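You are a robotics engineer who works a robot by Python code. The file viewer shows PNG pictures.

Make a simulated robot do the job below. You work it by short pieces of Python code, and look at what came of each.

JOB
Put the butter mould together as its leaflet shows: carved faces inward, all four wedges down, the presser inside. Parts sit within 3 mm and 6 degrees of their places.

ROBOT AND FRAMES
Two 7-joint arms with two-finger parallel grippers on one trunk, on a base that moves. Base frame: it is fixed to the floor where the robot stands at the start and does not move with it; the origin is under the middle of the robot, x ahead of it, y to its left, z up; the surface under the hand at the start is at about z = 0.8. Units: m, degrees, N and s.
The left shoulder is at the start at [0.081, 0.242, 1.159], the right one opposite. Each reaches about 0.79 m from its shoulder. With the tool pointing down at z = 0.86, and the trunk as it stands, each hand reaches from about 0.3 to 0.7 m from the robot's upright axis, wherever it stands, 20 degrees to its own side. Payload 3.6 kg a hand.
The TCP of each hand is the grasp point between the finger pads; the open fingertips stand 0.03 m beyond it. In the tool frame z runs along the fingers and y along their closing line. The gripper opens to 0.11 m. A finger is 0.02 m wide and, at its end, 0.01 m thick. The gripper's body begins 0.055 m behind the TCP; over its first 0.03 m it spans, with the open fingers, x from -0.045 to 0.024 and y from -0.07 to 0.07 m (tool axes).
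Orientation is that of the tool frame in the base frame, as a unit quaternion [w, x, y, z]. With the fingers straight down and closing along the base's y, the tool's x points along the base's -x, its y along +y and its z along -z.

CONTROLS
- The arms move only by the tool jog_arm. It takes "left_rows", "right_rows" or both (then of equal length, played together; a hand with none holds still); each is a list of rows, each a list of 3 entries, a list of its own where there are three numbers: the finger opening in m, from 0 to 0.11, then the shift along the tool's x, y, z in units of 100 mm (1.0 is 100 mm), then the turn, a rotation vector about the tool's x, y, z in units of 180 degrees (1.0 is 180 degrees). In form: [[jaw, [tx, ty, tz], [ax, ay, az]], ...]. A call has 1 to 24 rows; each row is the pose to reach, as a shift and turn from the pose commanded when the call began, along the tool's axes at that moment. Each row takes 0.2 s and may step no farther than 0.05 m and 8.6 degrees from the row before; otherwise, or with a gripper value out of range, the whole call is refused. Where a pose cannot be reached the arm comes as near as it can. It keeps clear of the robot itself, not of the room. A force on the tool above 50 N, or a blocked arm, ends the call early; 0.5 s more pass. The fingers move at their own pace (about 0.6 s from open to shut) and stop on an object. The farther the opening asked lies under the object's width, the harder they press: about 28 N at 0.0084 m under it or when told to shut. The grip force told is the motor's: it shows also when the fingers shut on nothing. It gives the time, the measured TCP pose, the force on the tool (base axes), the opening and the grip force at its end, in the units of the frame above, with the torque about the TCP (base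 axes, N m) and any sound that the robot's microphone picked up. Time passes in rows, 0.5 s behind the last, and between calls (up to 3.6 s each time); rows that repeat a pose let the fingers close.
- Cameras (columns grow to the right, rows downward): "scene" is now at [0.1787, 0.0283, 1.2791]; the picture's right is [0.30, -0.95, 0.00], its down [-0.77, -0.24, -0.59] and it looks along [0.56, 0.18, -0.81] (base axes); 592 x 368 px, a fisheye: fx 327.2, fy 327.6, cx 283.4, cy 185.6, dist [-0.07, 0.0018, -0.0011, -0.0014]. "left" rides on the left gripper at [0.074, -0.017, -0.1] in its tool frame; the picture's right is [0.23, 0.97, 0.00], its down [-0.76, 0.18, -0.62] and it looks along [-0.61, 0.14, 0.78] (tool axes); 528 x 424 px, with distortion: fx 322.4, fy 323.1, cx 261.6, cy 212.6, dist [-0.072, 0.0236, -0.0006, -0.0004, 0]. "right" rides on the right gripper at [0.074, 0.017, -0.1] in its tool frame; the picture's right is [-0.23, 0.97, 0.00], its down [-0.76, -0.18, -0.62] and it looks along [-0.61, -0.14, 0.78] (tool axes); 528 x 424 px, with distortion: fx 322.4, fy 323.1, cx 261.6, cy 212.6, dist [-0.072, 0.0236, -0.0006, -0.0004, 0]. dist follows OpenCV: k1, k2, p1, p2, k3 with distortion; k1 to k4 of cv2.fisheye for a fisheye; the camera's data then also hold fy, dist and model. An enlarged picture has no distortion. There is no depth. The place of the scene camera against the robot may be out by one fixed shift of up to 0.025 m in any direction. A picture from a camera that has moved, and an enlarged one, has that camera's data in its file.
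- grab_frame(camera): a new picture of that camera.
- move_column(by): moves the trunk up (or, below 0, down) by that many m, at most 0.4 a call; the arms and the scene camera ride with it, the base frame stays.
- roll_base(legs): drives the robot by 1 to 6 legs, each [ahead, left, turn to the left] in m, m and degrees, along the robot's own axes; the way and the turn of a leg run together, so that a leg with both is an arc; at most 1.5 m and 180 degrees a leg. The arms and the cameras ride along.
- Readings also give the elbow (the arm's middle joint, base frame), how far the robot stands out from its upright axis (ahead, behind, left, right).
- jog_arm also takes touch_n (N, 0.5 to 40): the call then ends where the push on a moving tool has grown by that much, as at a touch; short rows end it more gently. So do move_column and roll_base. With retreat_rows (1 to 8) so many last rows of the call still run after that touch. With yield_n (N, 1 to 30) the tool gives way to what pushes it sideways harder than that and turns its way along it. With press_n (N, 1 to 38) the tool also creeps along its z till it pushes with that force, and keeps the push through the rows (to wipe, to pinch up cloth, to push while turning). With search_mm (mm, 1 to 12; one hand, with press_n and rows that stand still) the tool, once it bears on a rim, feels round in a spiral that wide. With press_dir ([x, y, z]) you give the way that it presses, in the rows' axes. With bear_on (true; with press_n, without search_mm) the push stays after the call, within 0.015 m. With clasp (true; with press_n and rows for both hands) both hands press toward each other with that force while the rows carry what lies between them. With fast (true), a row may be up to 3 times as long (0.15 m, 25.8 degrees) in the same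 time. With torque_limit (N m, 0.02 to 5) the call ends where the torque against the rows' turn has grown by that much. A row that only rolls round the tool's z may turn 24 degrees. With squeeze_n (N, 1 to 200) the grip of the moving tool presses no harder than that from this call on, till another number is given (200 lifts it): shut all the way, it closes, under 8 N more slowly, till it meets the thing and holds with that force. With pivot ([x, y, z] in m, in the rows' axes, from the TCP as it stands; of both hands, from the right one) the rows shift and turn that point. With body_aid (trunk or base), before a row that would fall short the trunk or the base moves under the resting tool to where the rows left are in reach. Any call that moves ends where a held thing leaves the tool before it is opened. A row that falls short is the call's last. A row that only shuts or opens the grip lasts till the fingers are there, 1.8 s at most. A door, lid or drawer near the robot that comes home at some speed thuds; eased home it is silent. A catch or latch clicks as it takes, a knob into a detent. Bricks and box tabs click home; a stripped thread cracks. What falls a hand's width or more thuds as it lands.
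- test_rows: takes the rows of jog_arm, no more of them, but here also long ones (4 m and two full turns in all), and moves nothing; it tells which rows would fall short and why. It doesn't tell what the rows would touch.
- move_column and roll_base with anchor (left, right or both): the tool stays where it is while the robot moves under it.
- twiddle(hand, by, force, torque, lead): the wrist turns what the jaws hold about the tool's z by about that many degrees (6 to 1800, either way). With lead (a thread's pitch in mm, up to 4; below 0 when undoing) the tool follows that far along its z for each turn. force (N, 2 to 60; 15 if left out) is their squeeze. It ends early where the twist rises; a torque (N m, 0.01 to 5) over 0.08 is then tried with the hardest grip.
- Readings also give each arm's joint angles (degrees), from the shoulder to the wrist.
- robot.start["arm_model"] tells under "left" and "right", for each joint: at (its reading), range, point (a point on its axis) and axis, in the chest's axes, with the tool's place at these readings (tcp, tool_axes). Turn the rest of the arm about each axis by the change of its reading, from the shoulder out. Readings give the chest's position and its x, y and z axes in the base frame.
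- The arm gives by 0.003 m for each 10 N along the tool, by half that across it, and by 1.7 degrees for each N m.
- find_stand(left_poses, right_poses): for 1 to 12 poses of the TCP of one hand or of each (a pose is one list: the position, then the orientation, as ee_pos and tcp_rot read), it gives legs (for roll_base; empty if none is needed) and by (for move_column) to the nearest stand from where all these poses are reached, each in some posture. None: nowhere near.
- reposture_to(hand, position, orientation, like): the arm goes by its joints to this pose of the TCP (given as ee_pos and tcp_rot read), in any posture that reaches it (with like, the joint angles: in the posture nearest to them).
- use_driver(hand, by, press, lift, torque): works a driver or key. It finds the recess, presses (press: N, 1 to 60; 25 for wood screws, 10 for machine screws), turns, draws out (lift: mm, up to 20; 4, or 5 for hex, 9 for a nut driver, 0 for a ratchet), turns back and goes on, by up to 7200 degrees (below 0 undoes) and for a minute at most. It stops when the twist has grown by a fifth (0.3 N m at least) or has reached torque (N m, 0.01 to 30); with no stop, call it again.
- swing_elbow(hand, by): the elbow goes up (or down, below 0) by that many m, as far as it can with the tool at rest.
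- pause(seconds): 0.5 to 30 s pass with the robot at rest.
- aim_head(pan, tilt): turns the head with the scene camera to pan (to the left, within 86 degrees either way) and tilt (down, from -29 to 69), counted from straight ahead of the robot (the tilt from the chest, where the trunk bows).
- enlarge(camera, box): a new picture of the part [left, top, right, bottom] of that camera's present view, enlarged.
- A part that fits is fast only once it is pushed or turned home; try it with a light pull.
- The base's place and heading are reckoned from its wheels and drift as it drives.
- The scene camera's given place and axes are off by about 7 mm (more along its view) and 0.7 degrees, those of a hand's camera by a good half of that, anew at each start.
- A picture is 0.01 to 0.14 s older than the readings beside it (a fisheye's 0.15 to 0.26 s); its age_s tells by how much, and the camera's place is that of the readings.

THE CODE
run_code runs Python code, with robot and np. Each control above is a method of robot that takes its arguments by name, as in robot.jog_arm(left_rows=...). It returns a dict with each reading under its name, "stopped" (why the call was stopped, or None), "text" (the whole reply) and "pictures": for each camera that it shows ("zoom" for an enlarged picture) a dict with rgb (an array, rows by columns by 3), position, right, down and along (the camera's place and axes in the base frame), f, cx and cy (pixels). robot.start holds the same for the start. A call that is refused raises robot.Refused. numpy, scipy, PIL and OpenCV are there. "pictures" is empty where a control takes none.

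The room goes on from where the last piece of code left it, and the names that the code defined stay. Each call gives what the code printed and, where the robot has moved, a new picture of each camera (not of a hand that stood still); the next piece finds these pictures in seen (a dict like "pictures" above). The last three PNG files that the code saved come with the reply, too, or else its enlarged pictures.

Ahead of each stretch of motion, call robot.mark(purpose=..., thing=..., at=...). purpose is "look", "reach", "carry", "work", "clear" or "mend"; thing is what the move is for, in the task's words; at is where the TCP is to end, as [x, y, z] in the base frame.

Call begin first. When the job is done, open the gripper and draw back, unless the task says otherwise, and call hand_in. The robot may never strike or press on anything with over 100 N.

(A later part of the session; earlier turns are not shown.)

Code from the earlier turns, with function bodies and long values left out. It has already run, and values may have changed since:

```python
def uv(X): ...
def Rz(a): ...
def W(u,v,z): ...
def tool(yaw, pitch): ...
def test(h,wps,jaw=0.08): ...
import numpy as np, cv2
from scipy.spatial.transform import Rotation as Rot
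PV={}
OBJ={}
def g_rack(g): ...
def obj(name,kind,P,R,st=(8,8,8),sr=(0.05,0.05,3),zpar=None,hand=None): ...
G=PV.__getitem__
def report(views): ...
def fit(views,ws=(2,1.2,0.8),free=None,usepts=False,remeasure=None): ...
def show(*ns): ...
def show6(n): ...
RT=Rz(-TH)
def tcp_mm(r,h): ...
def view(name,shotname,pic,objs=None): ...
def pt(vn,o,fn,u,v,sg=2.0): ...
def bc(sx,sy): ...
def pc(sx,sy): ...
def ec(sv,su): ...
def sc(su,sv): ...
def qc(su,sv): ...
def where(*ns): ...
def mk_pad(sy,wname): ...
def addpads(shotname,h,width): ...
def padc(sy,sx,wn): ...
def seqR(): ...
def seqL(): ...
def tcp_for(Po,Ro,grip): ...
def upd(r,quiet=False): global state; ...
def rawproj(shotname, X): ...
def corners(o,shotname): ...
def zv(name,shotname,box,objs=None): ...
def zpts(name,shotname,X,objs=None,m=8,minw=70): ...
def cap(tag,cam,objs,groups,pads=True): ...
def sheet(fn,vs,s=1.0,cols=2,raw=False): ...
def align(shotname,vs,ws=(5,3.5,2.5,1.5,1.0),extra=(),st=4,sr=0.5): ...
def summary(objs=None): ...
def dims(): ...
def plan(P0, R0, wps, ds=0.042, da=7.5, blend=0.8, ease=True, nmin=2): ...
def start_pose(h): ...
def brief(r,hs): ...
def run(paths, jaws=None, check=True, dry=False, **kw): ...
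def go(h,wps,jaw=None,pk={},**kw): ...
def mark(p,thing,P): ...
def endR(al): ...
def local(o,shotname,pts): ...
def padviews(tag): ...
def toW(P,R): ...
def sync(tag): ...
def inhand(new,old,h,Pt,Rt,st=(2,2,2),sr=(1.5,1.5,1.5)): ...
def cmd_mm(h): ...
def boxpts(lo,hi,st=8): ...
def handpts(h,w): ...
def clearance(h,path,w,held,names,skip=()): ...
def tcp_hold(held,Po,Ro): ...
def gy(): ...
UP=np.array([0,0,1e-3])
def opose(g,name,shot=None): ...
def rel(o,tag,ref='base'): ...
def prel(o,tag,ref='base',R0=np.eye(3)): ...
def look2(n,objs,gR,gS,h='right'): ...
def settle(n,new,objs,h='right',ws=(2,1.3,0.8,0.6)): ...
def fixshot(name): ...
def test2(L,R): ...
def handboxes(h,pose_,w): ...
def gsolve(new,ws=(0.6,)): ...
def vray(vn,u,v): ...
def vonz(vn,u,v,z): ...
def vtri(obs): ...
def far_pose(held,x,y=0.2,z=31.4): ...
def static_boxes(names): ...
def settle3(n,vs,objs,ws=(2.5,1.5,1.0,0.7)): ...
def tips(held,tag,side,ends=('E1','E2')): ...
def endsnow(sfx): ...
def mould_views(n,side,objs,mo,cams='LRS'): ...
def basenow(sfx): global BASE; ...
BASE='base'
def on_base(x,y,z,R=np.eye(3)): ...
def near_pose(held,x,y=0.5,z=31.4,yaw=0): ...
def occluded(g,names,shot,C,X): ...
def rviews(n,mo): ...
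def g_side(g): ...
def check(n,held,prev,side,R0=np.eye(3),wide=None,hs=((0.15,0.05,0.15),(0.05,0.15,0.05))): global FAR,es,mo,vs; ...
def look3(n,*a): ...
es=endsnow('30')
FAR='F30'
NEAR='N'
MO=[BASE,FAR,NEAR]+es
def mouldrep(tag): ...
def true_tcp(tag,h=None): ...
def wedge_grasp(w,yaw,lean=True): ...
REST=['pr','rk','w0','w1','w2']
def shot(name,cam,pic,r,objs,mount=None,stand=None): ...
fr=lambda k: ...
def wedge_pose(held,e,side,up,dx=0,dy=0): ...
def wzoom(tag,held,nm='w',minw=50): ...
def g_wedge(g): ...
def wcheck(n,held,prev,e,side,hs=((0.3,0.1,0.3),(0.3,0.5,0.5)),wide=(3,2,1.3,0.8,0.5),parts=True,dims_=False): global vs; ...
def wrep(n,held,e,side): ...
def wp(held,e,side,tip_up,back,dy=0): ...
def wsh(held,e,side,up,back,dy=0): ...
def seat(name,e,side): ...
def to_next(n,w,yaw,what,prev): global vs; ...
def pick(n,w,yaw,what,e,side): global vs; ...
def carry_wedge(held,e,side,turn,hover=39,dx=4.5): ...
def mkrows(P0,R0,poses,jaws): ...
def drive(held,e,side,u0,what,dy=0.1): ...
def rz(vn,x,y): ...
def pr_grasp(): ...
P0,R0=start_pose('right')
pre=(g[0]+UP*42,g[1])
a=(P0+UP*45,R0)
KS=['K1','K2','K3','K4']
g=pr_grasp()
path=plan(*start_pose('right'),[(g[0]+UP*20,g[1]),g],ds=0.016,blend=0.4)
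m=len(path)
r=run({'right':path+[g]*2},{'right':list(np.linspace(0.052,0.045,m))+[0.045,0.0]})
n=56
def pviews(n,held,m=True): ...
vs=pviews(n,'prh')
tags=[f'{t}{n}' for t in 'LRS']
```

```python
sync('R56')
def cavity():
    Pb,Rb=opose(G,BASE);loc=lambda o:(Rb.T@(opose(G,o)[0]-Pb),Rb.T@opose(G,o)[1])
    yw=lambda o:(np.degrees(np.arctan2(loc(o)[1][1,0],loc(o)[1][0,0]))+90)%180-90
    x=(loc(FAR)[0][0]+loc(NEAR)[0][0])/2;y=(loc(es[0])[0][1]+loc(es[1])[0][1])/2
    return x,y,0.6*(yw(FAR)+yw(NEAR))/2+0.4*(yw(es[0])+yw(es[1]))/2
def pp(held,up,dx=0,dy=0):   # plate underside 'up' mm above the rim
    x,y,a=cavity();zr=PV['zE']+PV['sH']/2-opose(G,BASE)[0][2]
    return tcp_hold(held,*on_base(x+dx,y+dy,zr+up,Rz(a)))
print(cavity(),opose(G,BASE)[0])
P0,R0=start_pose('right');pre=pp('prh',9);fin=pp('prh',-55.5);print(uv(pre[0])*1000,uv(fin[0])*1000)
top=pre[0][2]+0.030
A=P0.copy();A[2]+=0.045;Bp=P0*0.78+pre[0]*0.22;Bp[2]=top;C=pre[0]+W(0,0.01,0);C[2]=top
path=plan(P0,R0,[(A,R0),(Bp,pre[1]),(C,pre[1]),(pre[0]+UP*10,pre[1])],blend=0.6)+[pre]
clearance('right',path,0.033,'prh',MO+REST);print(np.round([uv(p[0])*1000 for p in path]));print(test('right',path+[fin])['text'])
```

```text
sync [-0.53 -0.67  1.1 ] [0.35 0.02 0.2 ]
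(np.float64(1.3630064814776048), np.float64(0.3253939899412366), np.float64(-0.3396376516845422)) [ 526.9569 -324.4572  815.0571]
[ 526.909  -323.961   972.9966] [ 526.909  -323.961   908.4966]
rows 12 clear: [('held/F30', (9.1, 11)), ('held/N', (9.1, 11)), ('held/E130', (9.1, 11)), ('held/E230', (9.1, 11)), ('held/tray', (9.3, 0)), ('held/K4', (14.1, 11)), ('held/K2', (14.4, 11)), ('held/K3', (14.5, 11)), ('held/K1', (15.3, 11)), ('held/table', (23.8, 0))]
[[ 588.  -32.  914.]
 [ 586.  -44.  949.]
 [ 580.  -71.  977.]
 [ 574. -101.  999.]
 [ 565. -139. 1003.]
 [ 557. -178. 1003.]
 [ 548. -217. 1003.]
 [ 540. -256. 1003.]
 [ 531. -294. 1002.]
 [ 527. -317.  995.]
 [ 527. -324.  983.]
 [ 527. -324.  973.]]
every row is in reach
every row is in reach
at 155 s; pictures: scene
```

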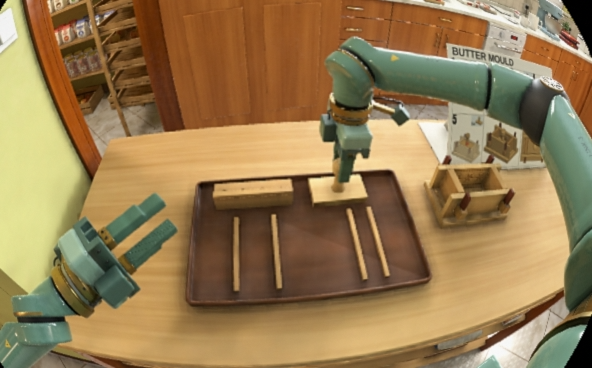

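```python
mark('carry','presser',fin[0]);r=run({'right':path})
def prep(n,held):
    tag=f'R{n}';x,y,a=cavity();zr=PV['zE']+PV['sH']/2
    Pc,Rc=on_base(x,y,0,Rz(a));P,R=opose(G,held,tag);d=Rc.T@(P-Pc)
    print('plate vs cavity: dx %.2f dy %.2f above rim %.2f above floor %.2f'%(d[0],d[1],P[2]-zr,P[2]-(opose(G,BASE)[0][2]+PV['pH'])),'deg',np.round(np.degrees(Rot.from_matrix(Rc.T@R).as_rotvec()),2),'cavity',np.round([x,y,a],2))
    C=local(held,tag,[[sx*PV['qW']/2,sy*PV['qL']/2,0] for sx in(-1,1) for sy in(-1,1)])
    for o,ax,hw in ((FAR,0,PV['sT']/2),(NEAR,0,PV['sT']/2),(es[0],1,PV['eT']/2),(es[1],1,PV['eT']/2)):
        Po,Ro=opose(G,o);q=np.abs(((C-Po)@Ro)[:,ax])-hw;print('  gap to',o,np.round(np.sort(q)[:2],2),end='')
    print()
def pcheck(n,held,prev,hs=((0.5,0.3,0.5),(0.7,0.7,0.5)),parts=True):
    global vs
    inhand(held,prev,'right',np.zeros(3),np.eye(3),st=hs[0],sr=hs[1]);look3(n,MO+REST+[held],[],[],[]);mo=MO[1:]+[held]+KS
    vs=[zpts(f'{t}{n}.pr',f'{t}{n}',corners(held,f'{t}{n}'),mo,m=14) for t in 'RSL']
    vs+=[zv(f'R{n}.all',f'R{n}',[40,0,480,300],mo)]+[zpts(f'{t}{n}.m',f'{t}{n}',np.vstack([corners(o,f'{t}{n}') for o in MO]),mo) for t in 'SL']
    vs=[v for v in vs if v];tags=[f'{t}{n}' for t in 'LRS']
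    fit(vs,ws=(3,2),free=lambda k:k.split('.')[0] in tags)
    fit(vs,ws=(2,1.3,0.8,0.5),free=lambda k:k.split('.')[0] in tags+[held]+(MO[1:] if parts else []));report(vs);show6(held);prep(n,held)
pcheck(57,'pra','prh')
sheet('/tmp/c57.png',vs[:4],1.3,2)
```

```text
right t 157.5 uvz [ 526.3 -326.3  971.5] F(uvz) [ 0.6  0.3 -1.1] T [-0.02  0.02 -0.02] w 0.0328 grip 28.1 q [113.1, 85.3, -102.3, 96.1, -124.3, 109.2, 80.5]
  > right joints allow a turn about the tool's z of: [90.0, -250.0]
  off aim mm [-0.64 -2.34 -1.5 ] deg [-0.03 -0.14 -0.13]
R57.pr F30:15/0.17 N:17/0.18 E130:27/0.07 E230:45/0.34 pra:70/0.11 K1:24/0.23 K3:50/0.13
S57.pr F30:21/0.09 N:107/0.13 E130:87/0.12 E230:44/0.19 pra:54/0.24 K1:46/0.24 K2:46/0.19 K4:28/0.17
L57.pr F30:67/0.17 N:71/0.12 E130:122/0.18 E230:41/0.10 pra:57/0.13 K1:55/0.20 K2:15/0.22 K3:5/0.36 K4:22/0.15
R57.all F30:19/0.40 N:22/0.28 E130:17/0.08 E230:41/0.28 pra:51/0.11 K1:15/0.36 K3:28/0.17
S57.m F30:50/0.14 N:101/0.20 E130:73/0.17 E230:33/0.22 pra:52/0.23 K1:40/0.22 K2:37/0.28 K4:21/0.21
L57.m F30:75/0.15 N:69/0.14 E130:98/0.16 E230:31/0.17 pra:46/0.27 K1:35/0.34 K2:13/0.32 K3:3/0.43 K4:24/0.20
pra.tx=0.24(0.06) pra.ty=0.14(0.05) pra.tz=-0.55(0.11) pra.rx=-0.10(0.15) pra.ry=-0.19(0.10) pra.rz=-0.17(0.06)
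plate vs cavity: dx 0.84 dy -0.23 above rim 9.40 above floor 64.90 deg [-0.29 -0.08  0.19] cavity [ 1.42  0.24 -0.36]
  gap to F30 [0.89 0.95]  gap to N [2.52 2.68]  gap to E130 [0.87 1.67]  gap to E230 [0.6  1.01]
at 158 s; pictures: scene, right, c57.png
```

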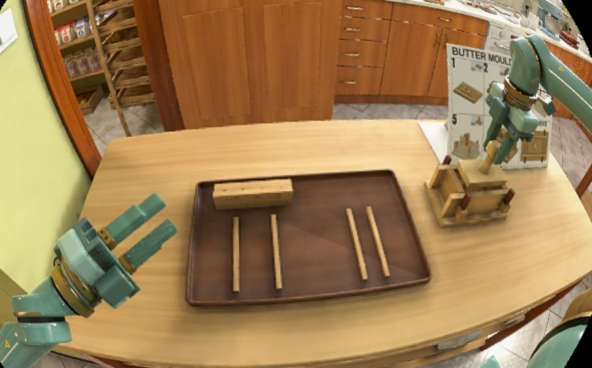

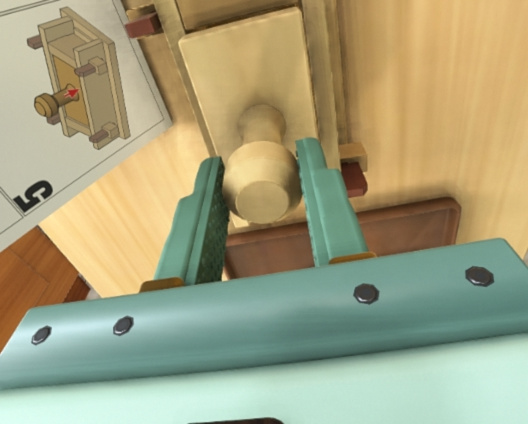

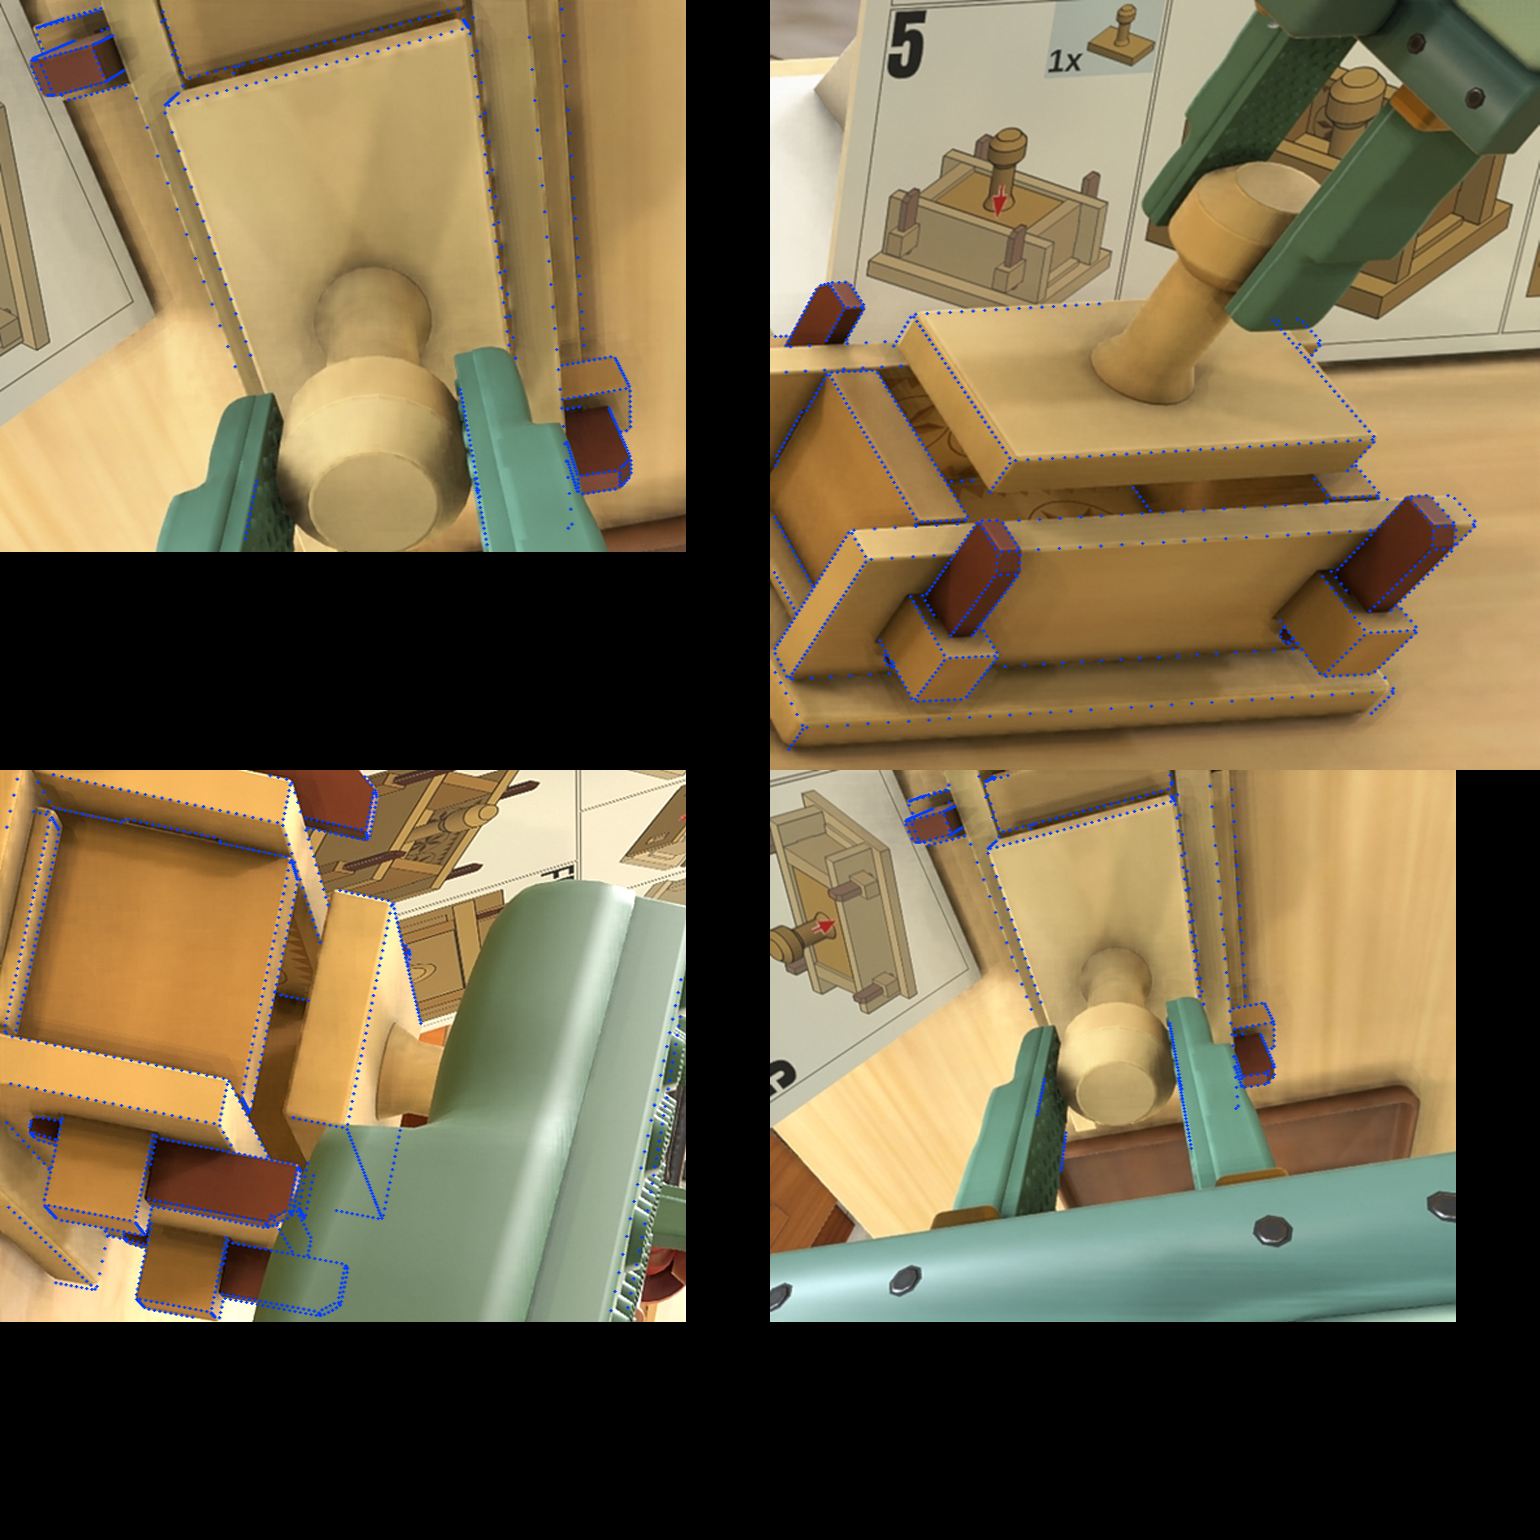

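```python
sync('R57')
r=run({'right':[pp('pra',u) for u in (6,3.3,2.0)]})
pcheck(58,'prb','pra',hs=((0.15,0.1,0.2),(0.2,0.2,0.15)))
sheet('/tmp/c58.png',vs[:3],1.0,3)
```

```text
sync [ 0.8   0.61 -0.15] [-0.48 -0.16 -0.  ]
right t 158.6 uvz [ 526.  -325.6  964.6] F(uvz) [-0.1 -0.3  0.4] T [ 0.04 -0.02  0.  ] w 0.0328 grip 27.4 q [112.1, 85.3, -102.5, 96.2, -123.6, 107.3, 81.5]
  > right joints allow a turn about the tool's z of: [90.0, -250.0]
  off aim mm [-1.01 -2.05 -0.85] deg [0.25 0.02 0.06]
R58.pr F30:15/0.05 N:30/0.19 E130:27/0.07 E230:30/0.07 prb:70/0.13 K1:23/0.19 K3:52/0.15
S58.pr F30:24/0.10 N:109/0.14 E130:87/0.14 E230:41/0.15 prb:80/0.17 K1:47/0.20 K2:46/0.18 K4:28/0.17
L58.pr F30:63/0.15 N:82/0.14 E130:119/0.17 E230:31/0.18 prb:65/0.11 K1:56/0.21 K2:14/0.11 K3:15/0.21 K4:27/0.16
R58.all F30:19/0.23 N:25/0.26 E130:17/0.11 E230:32/0.25 prb:51/0.12 K1:15/0.35 K3:32/0.18
S58.m F30:48/0.13 N:101/0.16 E130:72/0.20 E230:33/0.12 prb:62/0.15 K1:40/0.21 K2:37/0.24 K4:21/0.22
L58.m F30:61/0.20 N:70/0.14 E130:98/0.12 E230:29/0.16 prb:48/0.12 K1:34/0.34 K2:13/0.22 K3:11/0.33 K4:23/0.16
prb.tx=-0.17(0.05) prb.ty=-0.05(0.04) prb.tz=0.18(0.09) prb.rx=0.38(0.11) prb.ry=0.16(0.09) prb.rz=-0.02(0.05)
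plate vs cavity: dx 0.81 dy 0.35 above rim 1.31 above floor 56.81 deg [-0.07 -0.55  0.31] cavity [ 1.47  0.31 -0.36]
  gap to F30 [0.9  1.06]  gap to N [2.57 2.63]  gap to E130 [0.18 1.1 ]  gap to E230 [1.03 1.6 ]
at 159 s; pictures: scene, right, c58.png
```

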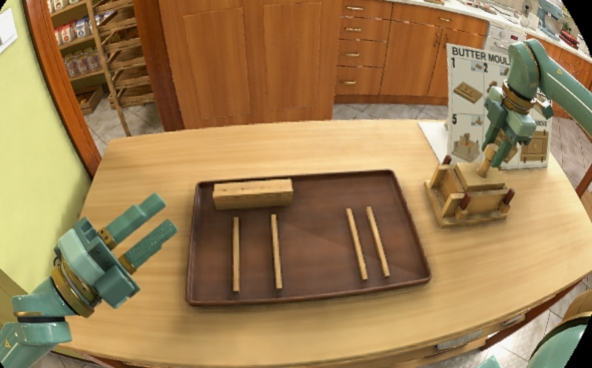

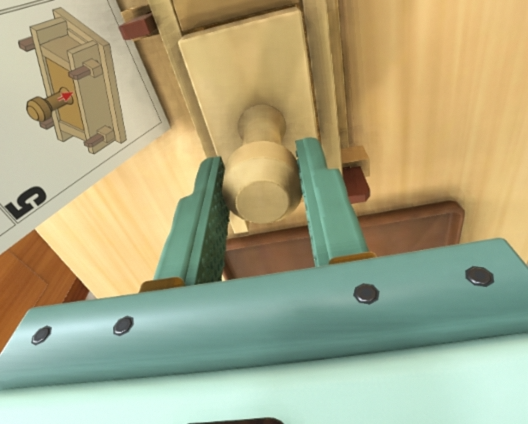

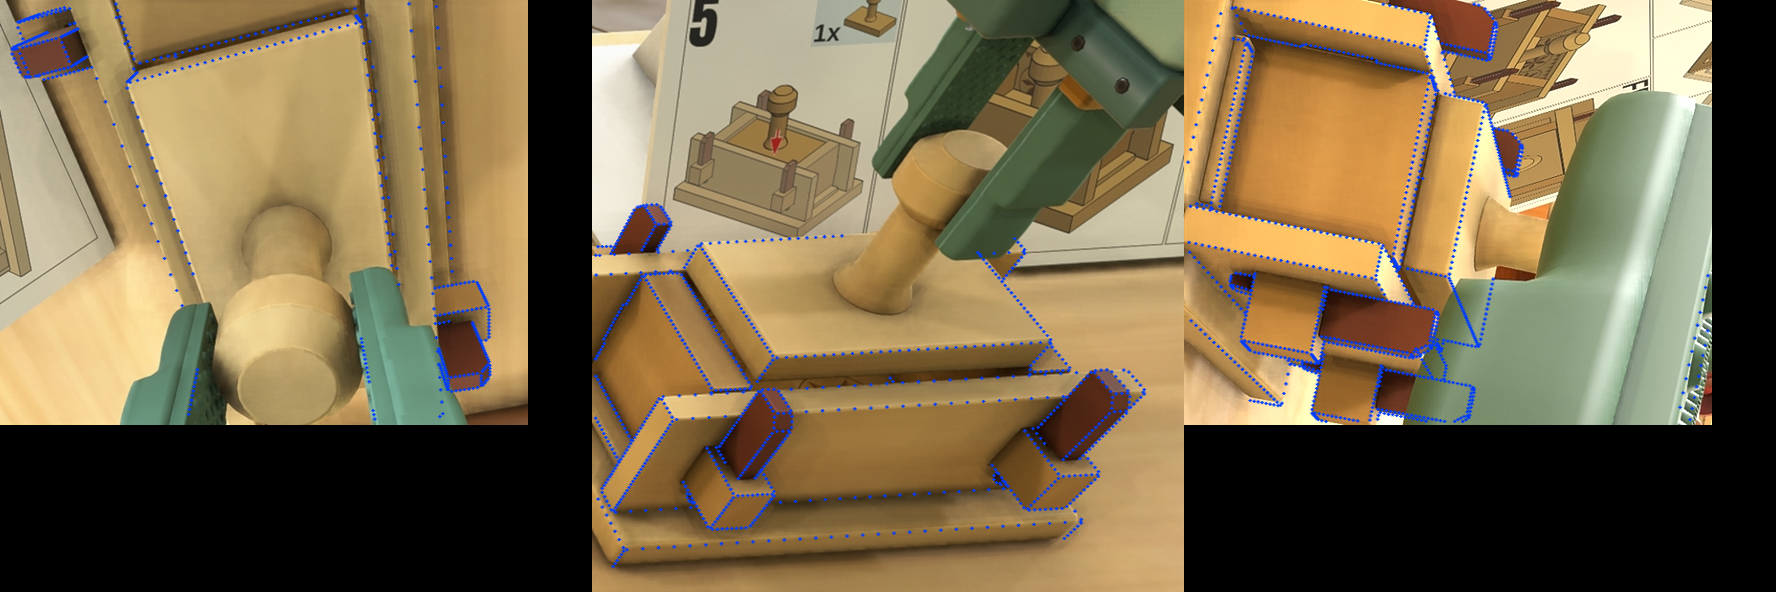

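```python
sync('R58')
ups=[0.6,-1,-4,-9,-16,-24,-32,-40,-47,-52,-54.3,-55.5,-56.5,-57.5]
r=run({'right':[pp('prb',u,dx=0.2) for u in ups]},touch_n=5)
pcheck(59,'prc','prb',hs=((0.3,0.1,0.5),(0.4,0.6,0.4)))
sheet('/tmp/c59.png',vs[:3],1.0,3)
```

```text
sync [ 0.55  0.08 -0.51] [ 0.08 -0.17  0.29]
right t 162.5 uvz [ 526.  -326.4  910.7] F(uvz) [ 0.2 -0.3  1.4] T [-0.08  0.08  0.03] w 0.0328 grip 28.0 q [107.2, 83.9, -108.1, 94.4, -117.9, 94.0, 87.4]
STOPPED stopped in row 14 (right hand): the force on the tool changed by as much as was asked; the commanded pose now lies on the row's line, as far along as the tool got
  > right joints allow a turn about the tool's z of: [80.0, -260.0]
  > stopped in row 14 (right hand): the force on the tool changed by as much as was asked; the commanded pose now lies on the row's line, as far along as the tool got
  off aim mm [-1.73 -2.53  4.56] deg [ 0.45  0.32 -0.33]
R59.pr F30:30/0.21 N:26/0.22 E130:22/0.07 E230:62/0.10 prc:31/0.10 K1:4/0.01 K3:1/0.28
S59.pr F30:67/0.18 N:108/0.14 E130:102/0.12 E230:51/0.17 prc:10/0.15 K1:51/0.21 K2:20/0.11 K4:30/0.20
L59.pr F30:103/0.13 N:88/0.12 E130:126/0.11 E230:14/0.11 K1:56/0.21 K2:11/0.19 K3:11/0.27 K4:36/0.13
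R59.all F30:40/0.20 N:27/0.12 E130:42/0.10 E230:64/0.08 prc:28/0.13 K1:10/0.15 K2:12/0.25 K3:41/0.17
S59.m F30:61/0.14 N:102/0.17 E130:69/0.18 E230:41/0.22 prc:8/0.23 K1:39/0.24 K2:36/0.26 K4:21/0.24
L59.m F30:80/0.09 N:72/0.15 E130:103/0.12 E230:30/0.16 K1:31/0.35 K2:14/0.57 K3:8/0.41 K4:26/0.20
prc.tx=0.28(0.25) prc.ty=-0.07(0.07) prc.tz=0.18(0.19) prc.rx=-0.38(0.34) prc.ry=0.36(0.35) prc.rz=0.04(0.16)
plate vs cavity: dx -0.37 dy 0.66 above rim -54.20 above floor 1.30 deg [ 0.18  0.46 -0.17] cavity [ 1.33  0.35 -0.32]
  gap to F30 [1.65 2.52]  gap to N [0.96 1.75]  gap to E130 [0.26 0.57]  gap to E230 [1.65 1.84]
at 162 s; pictures: scene, right, c59.png
```

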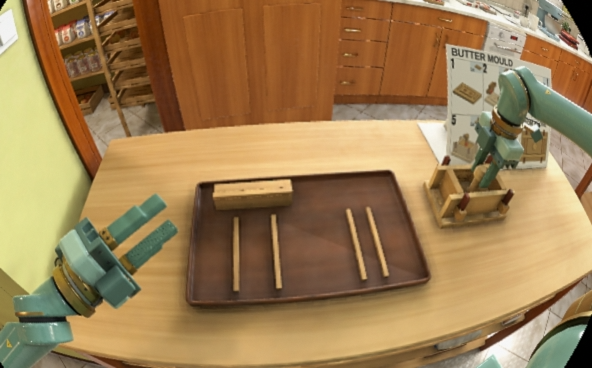

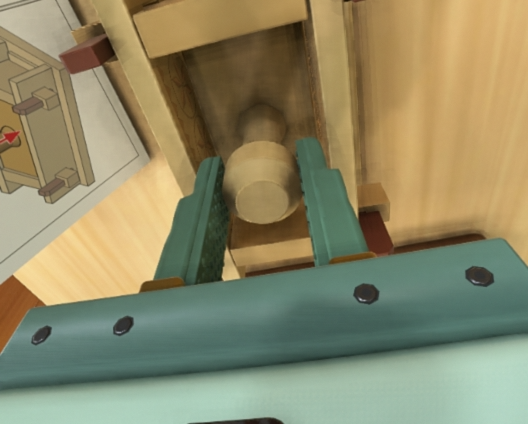

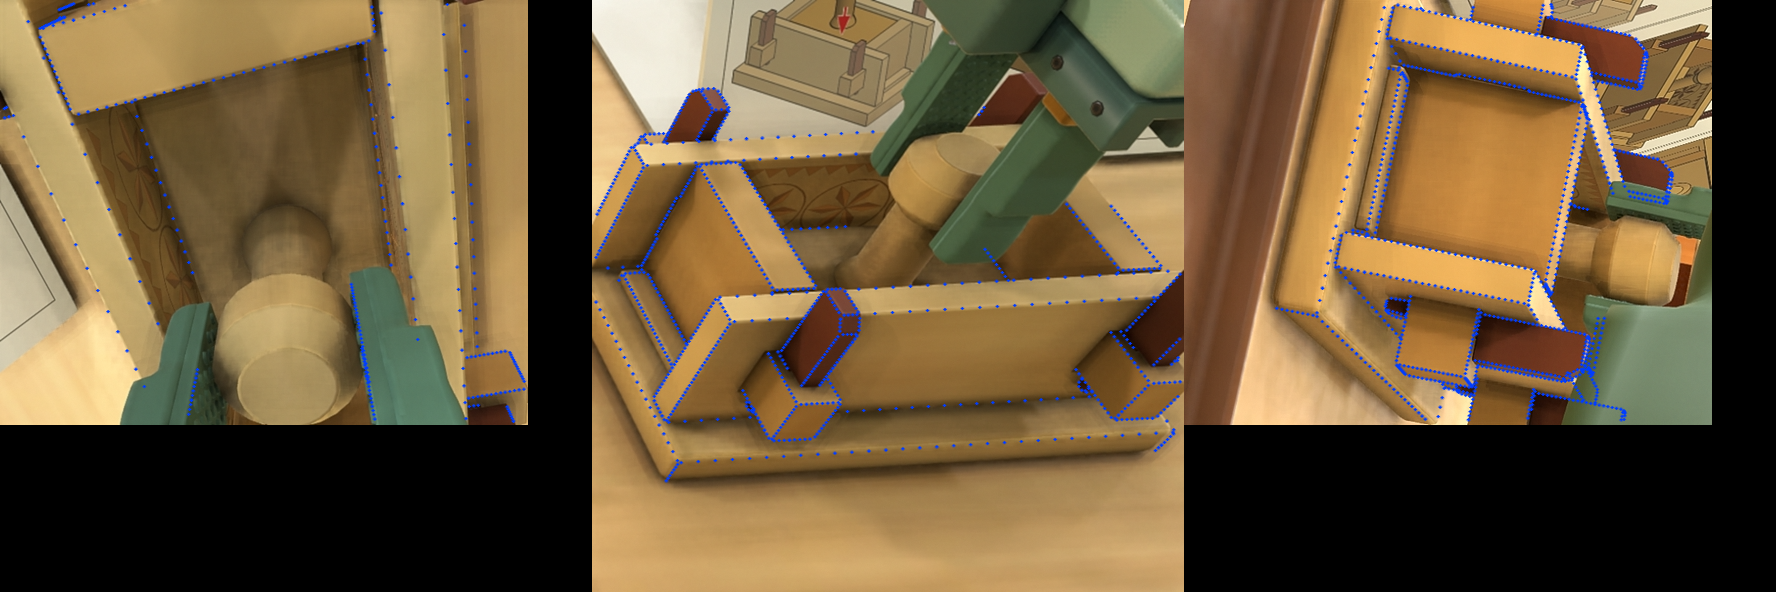

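```python
sync('R59');Pp,Rp=opose(G,'prc','R59');obj('PR','press',Pp,Rp,st=(1,1,1.5),sr=(0.5,0.5,1));REST.append('PR')
P0,R0=start_pose('right');end=P0+UP*125+W(-0.03,0.02,0)
path=plan(P0,R0,[(P0+UP*55,R0),(end,R0)],blend=0.6)
clearance('right',path,0.052,None,MO+REST)
mark('clear','presser',end)
r=run({'right':[(P0,R0)]},{'right':[0.050]},check=False)
r=run({'right':path},{'right':0.06})
n=60;look3(n,MO+REST,[],[],[]);mo=MO[1:]+KS+['PR']
vs=[zpts(f'{t}{n}.m',f'{t}{n}',np.vstack([corners(o,f'{t}{n}') for o in MO+KS]),mo) for t in 'RSL']
sheet('/tmp/c60.png',vs,1.0,3,raw=True)
```

```text
sync [ 1.06  2.71 -1.07] [ 0.09 -0.27  0.24]
rows 5 clear: [('fing/PR', (6.6, 0)), ('fing/N', (22.5, 0)), ('fing/F30', (23.1, 0))]
right t 163.1 uvz [ 525.6 -326.3  910.5] F(uvz) [-1.   0.4  0.3] T [-0.01  0.    0.02] w 0.0499 grip 0.0 q [107.1, 84.0, -108.1, 94.4, -117.9, 94.0, 87.4]
  > right joints allow a turn about the tool's z of: [80.0, -260.0]
  off aim mm [-1.44 -2.59  0.87] deg [-0.09  0.27 -0.24]
right t 164.9 uvz [ 496.6 -305.  1035.5] F(uvz) [ 0.4 -0.1 -0.4] T [0.02 0.   0.02] w 0.0598 grip 0.1 q [118.7, 87.3, -96.9, 103.2, -130.3, 125.8, 77.4]
  > right joints allow a turn about the tool's z of: [90.0, -250.0]
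  off aim mm [-0.47 -1.32  0.87] deg [ 0.    0.34 -0.4 ]
at 165 s; pictures: scene, right, c60.png
```

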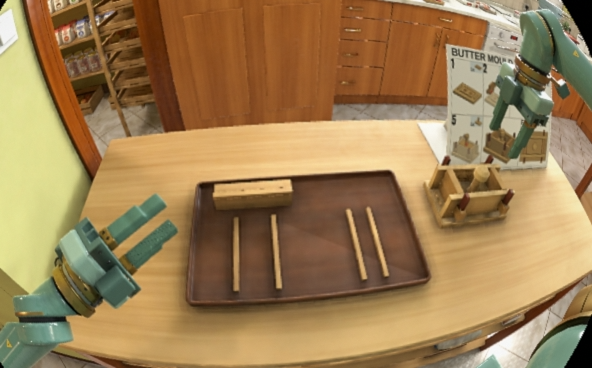

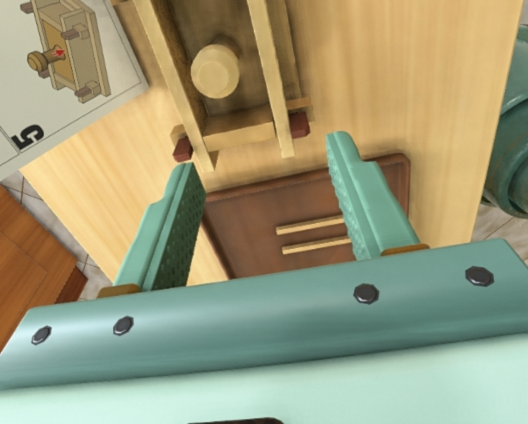

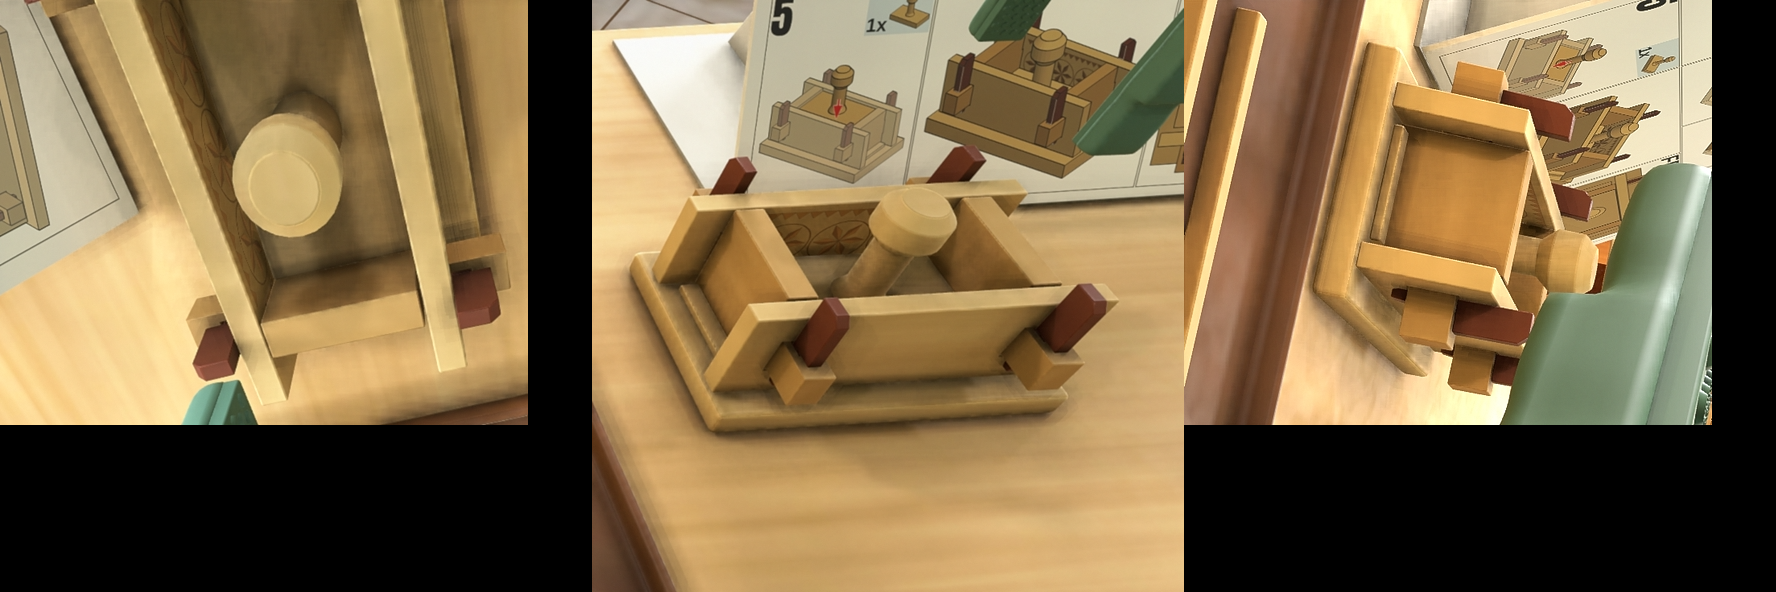

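```python
allo=MO+KS+['PR']
vs=[zpts(f'{t}{n}.f',f'{t}{n}',np.vstack([corners(o,f'{t}{n}') for o in MO+KS]),allo) for t in 'RSL']
for k in KS:
    for t in 'RSL':
        v=zpts(f'{t}{n}.{k}',f'{t}{n}',corners(k,f'{t}{n}'),allo,minw=50,m=6)
        if v: vs.append(v)
tags=[f'{t}{n}' for t in 'LRS']
fit(vs,ws=(3,2,1.3),free=lambda k:k.split('.')[0] in tags)
fit(vs,ws=(1.3,0.8,0.5),free=lambda k:k.split('.')[0] in tags+allo);report(vs[:3])
mouldrep('R60')
for k in KS+['PR']: prel(k,'R60',BASE,R0=Rz(180) if k in('K1','K2') else np.eye(3))
for k,e in zip(KS,(es[0],es[1],es[1],es[0])):
    P,R=opose(G,k);Pe,Re=opose(G,e);d=Re.T@(P+R@np.array([0,0,-PV['wH']])-Pe);print(k,'back',round(abs(d[0]),2),'y',round(d[1],2),'shoulder above tenon',round(d[2]-PV['tH']/2,2))
where(BASE)
sheet('/tmp/c60b.png',vs[3:],0.7,4,raw=True)
print(r['left_width'],r['right_width'],r['left_contact_force'],r['right_contact_force'])
```

```text
R60.f base30:12/0.35 F30:63/0.20 N:65/0.13 E130:116/0.17 E230:7/0.17 K1:40/0.20 K3:2/0.21 K4:36/0.22 PR:29/0.31
S60.f base30:79/0.47 F30:80/0.17 N:106/0.25 E130:75/0.17 E230:58/0.24 K1:40/0.25 K2:38/0.23 K3:20/0.14 K4:22/0.22 PR:10/0.15
L60.f base30:103/0.42 F30:85/0.14 N:71/0.15 E130:104/0.14 E230:31/0.20 K1:29/0.29 K2:14/0.48 K3:19/0.25 K4:26/0.20
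E130 in base30 [ 1.12 63.18 31.12] deg [ 0.    0.06 -1.01]
E230 in base30 [  0.55 -62.66  31.12] deg [-0.04  0.04 -0.96]
N in base30 [-37.93   0.93  31.12] deg [ 0.01  0.   -0.34]
F30 in base30 [38.86 -0.81 31.12] deg [ 0.04  0.01 -0.31]
E130 tip in board: gap -35.70  along -0.01  up -0.11 | shoulder gap 0.43 along -0.46
E230 tip in board: gap -35.81  along -0.12  up 0.00 | shoulder gap 0.32 along -0.53
E130 tip in board: gap -35.11  along 0.33  up 0.05 | shoulder gap 1.02 along -0.09
E230 tip in board: gap -34.93  along 0.31  up 0.06 | shoulder gap 1.20 along -0.08
K1 in base30 [-43.61  64.2   77.17] deg [-0.04  0.33 -0.61]
K2 in base30 [-44.33 -61.68  77.19] deg [-0.15  0.25  0.37]
K3 in base30 [ 43.98 -63.36  76.56] deg [ 0.36 -1.37 -1.65]
K4 in base30 [45.09 62.67 76.92] deg [-0.21 -0.66  0.19]
PR in base30 [0.33 0.19 6.11] deg [ 0.19  0.42 -0.83]
K1 back 44.96 y 0.21 shoulder above tenon 0.06
K2 back 45.05 y 0.13 shoulder above tenon 0.1
K3 back 44.26 y 0.24 shoulder above tenon -0.46
K4 back 44.37 y 0.15 shoulder above tenon -0.09
base30 [ 527.66 -324.9   815.06] rot [0.   0.   0.14] sd [0.17 0.14 0.  ]
0.0396 0.0598 [-0.2, -0.1, -0.3] [0.4, 0.0, -0.4]
at 165 s; pictures: c60b.png
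```

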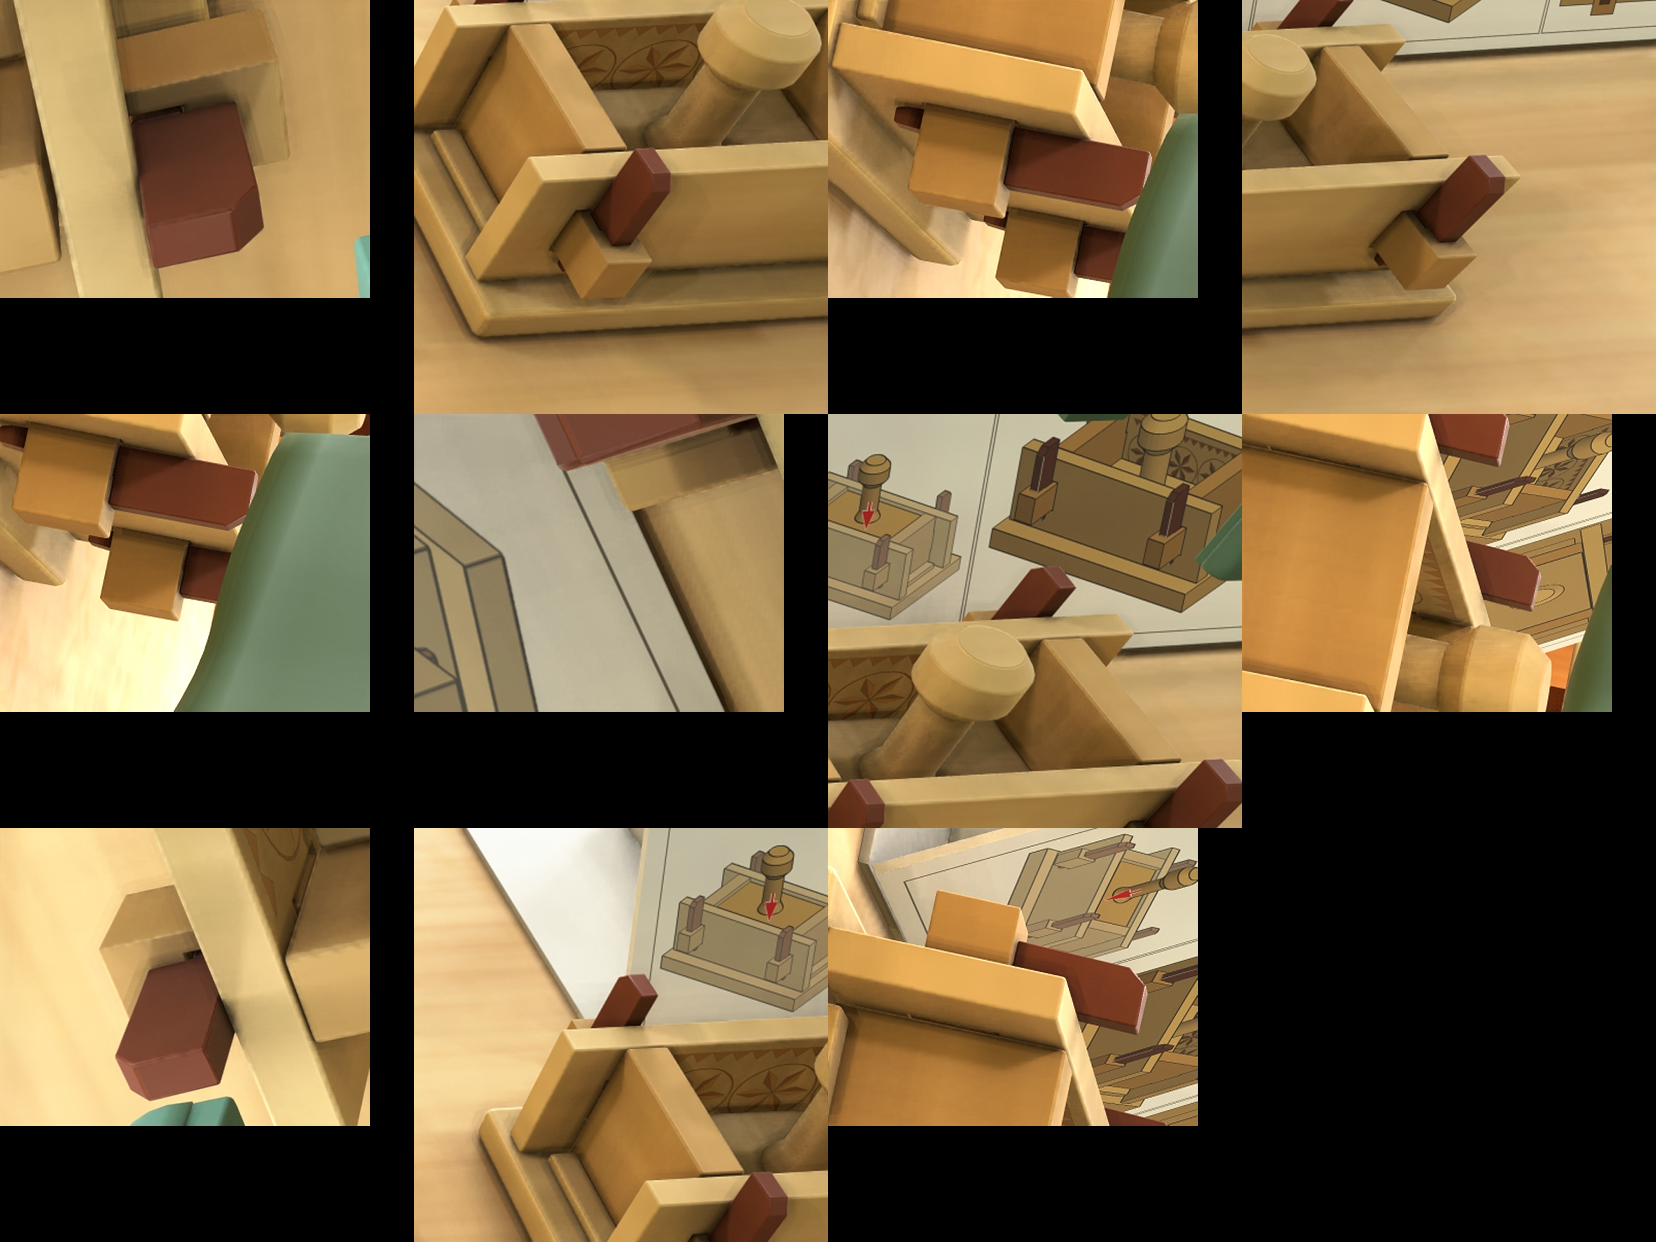

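Request:
hand_in()

```text
Handed in.
```

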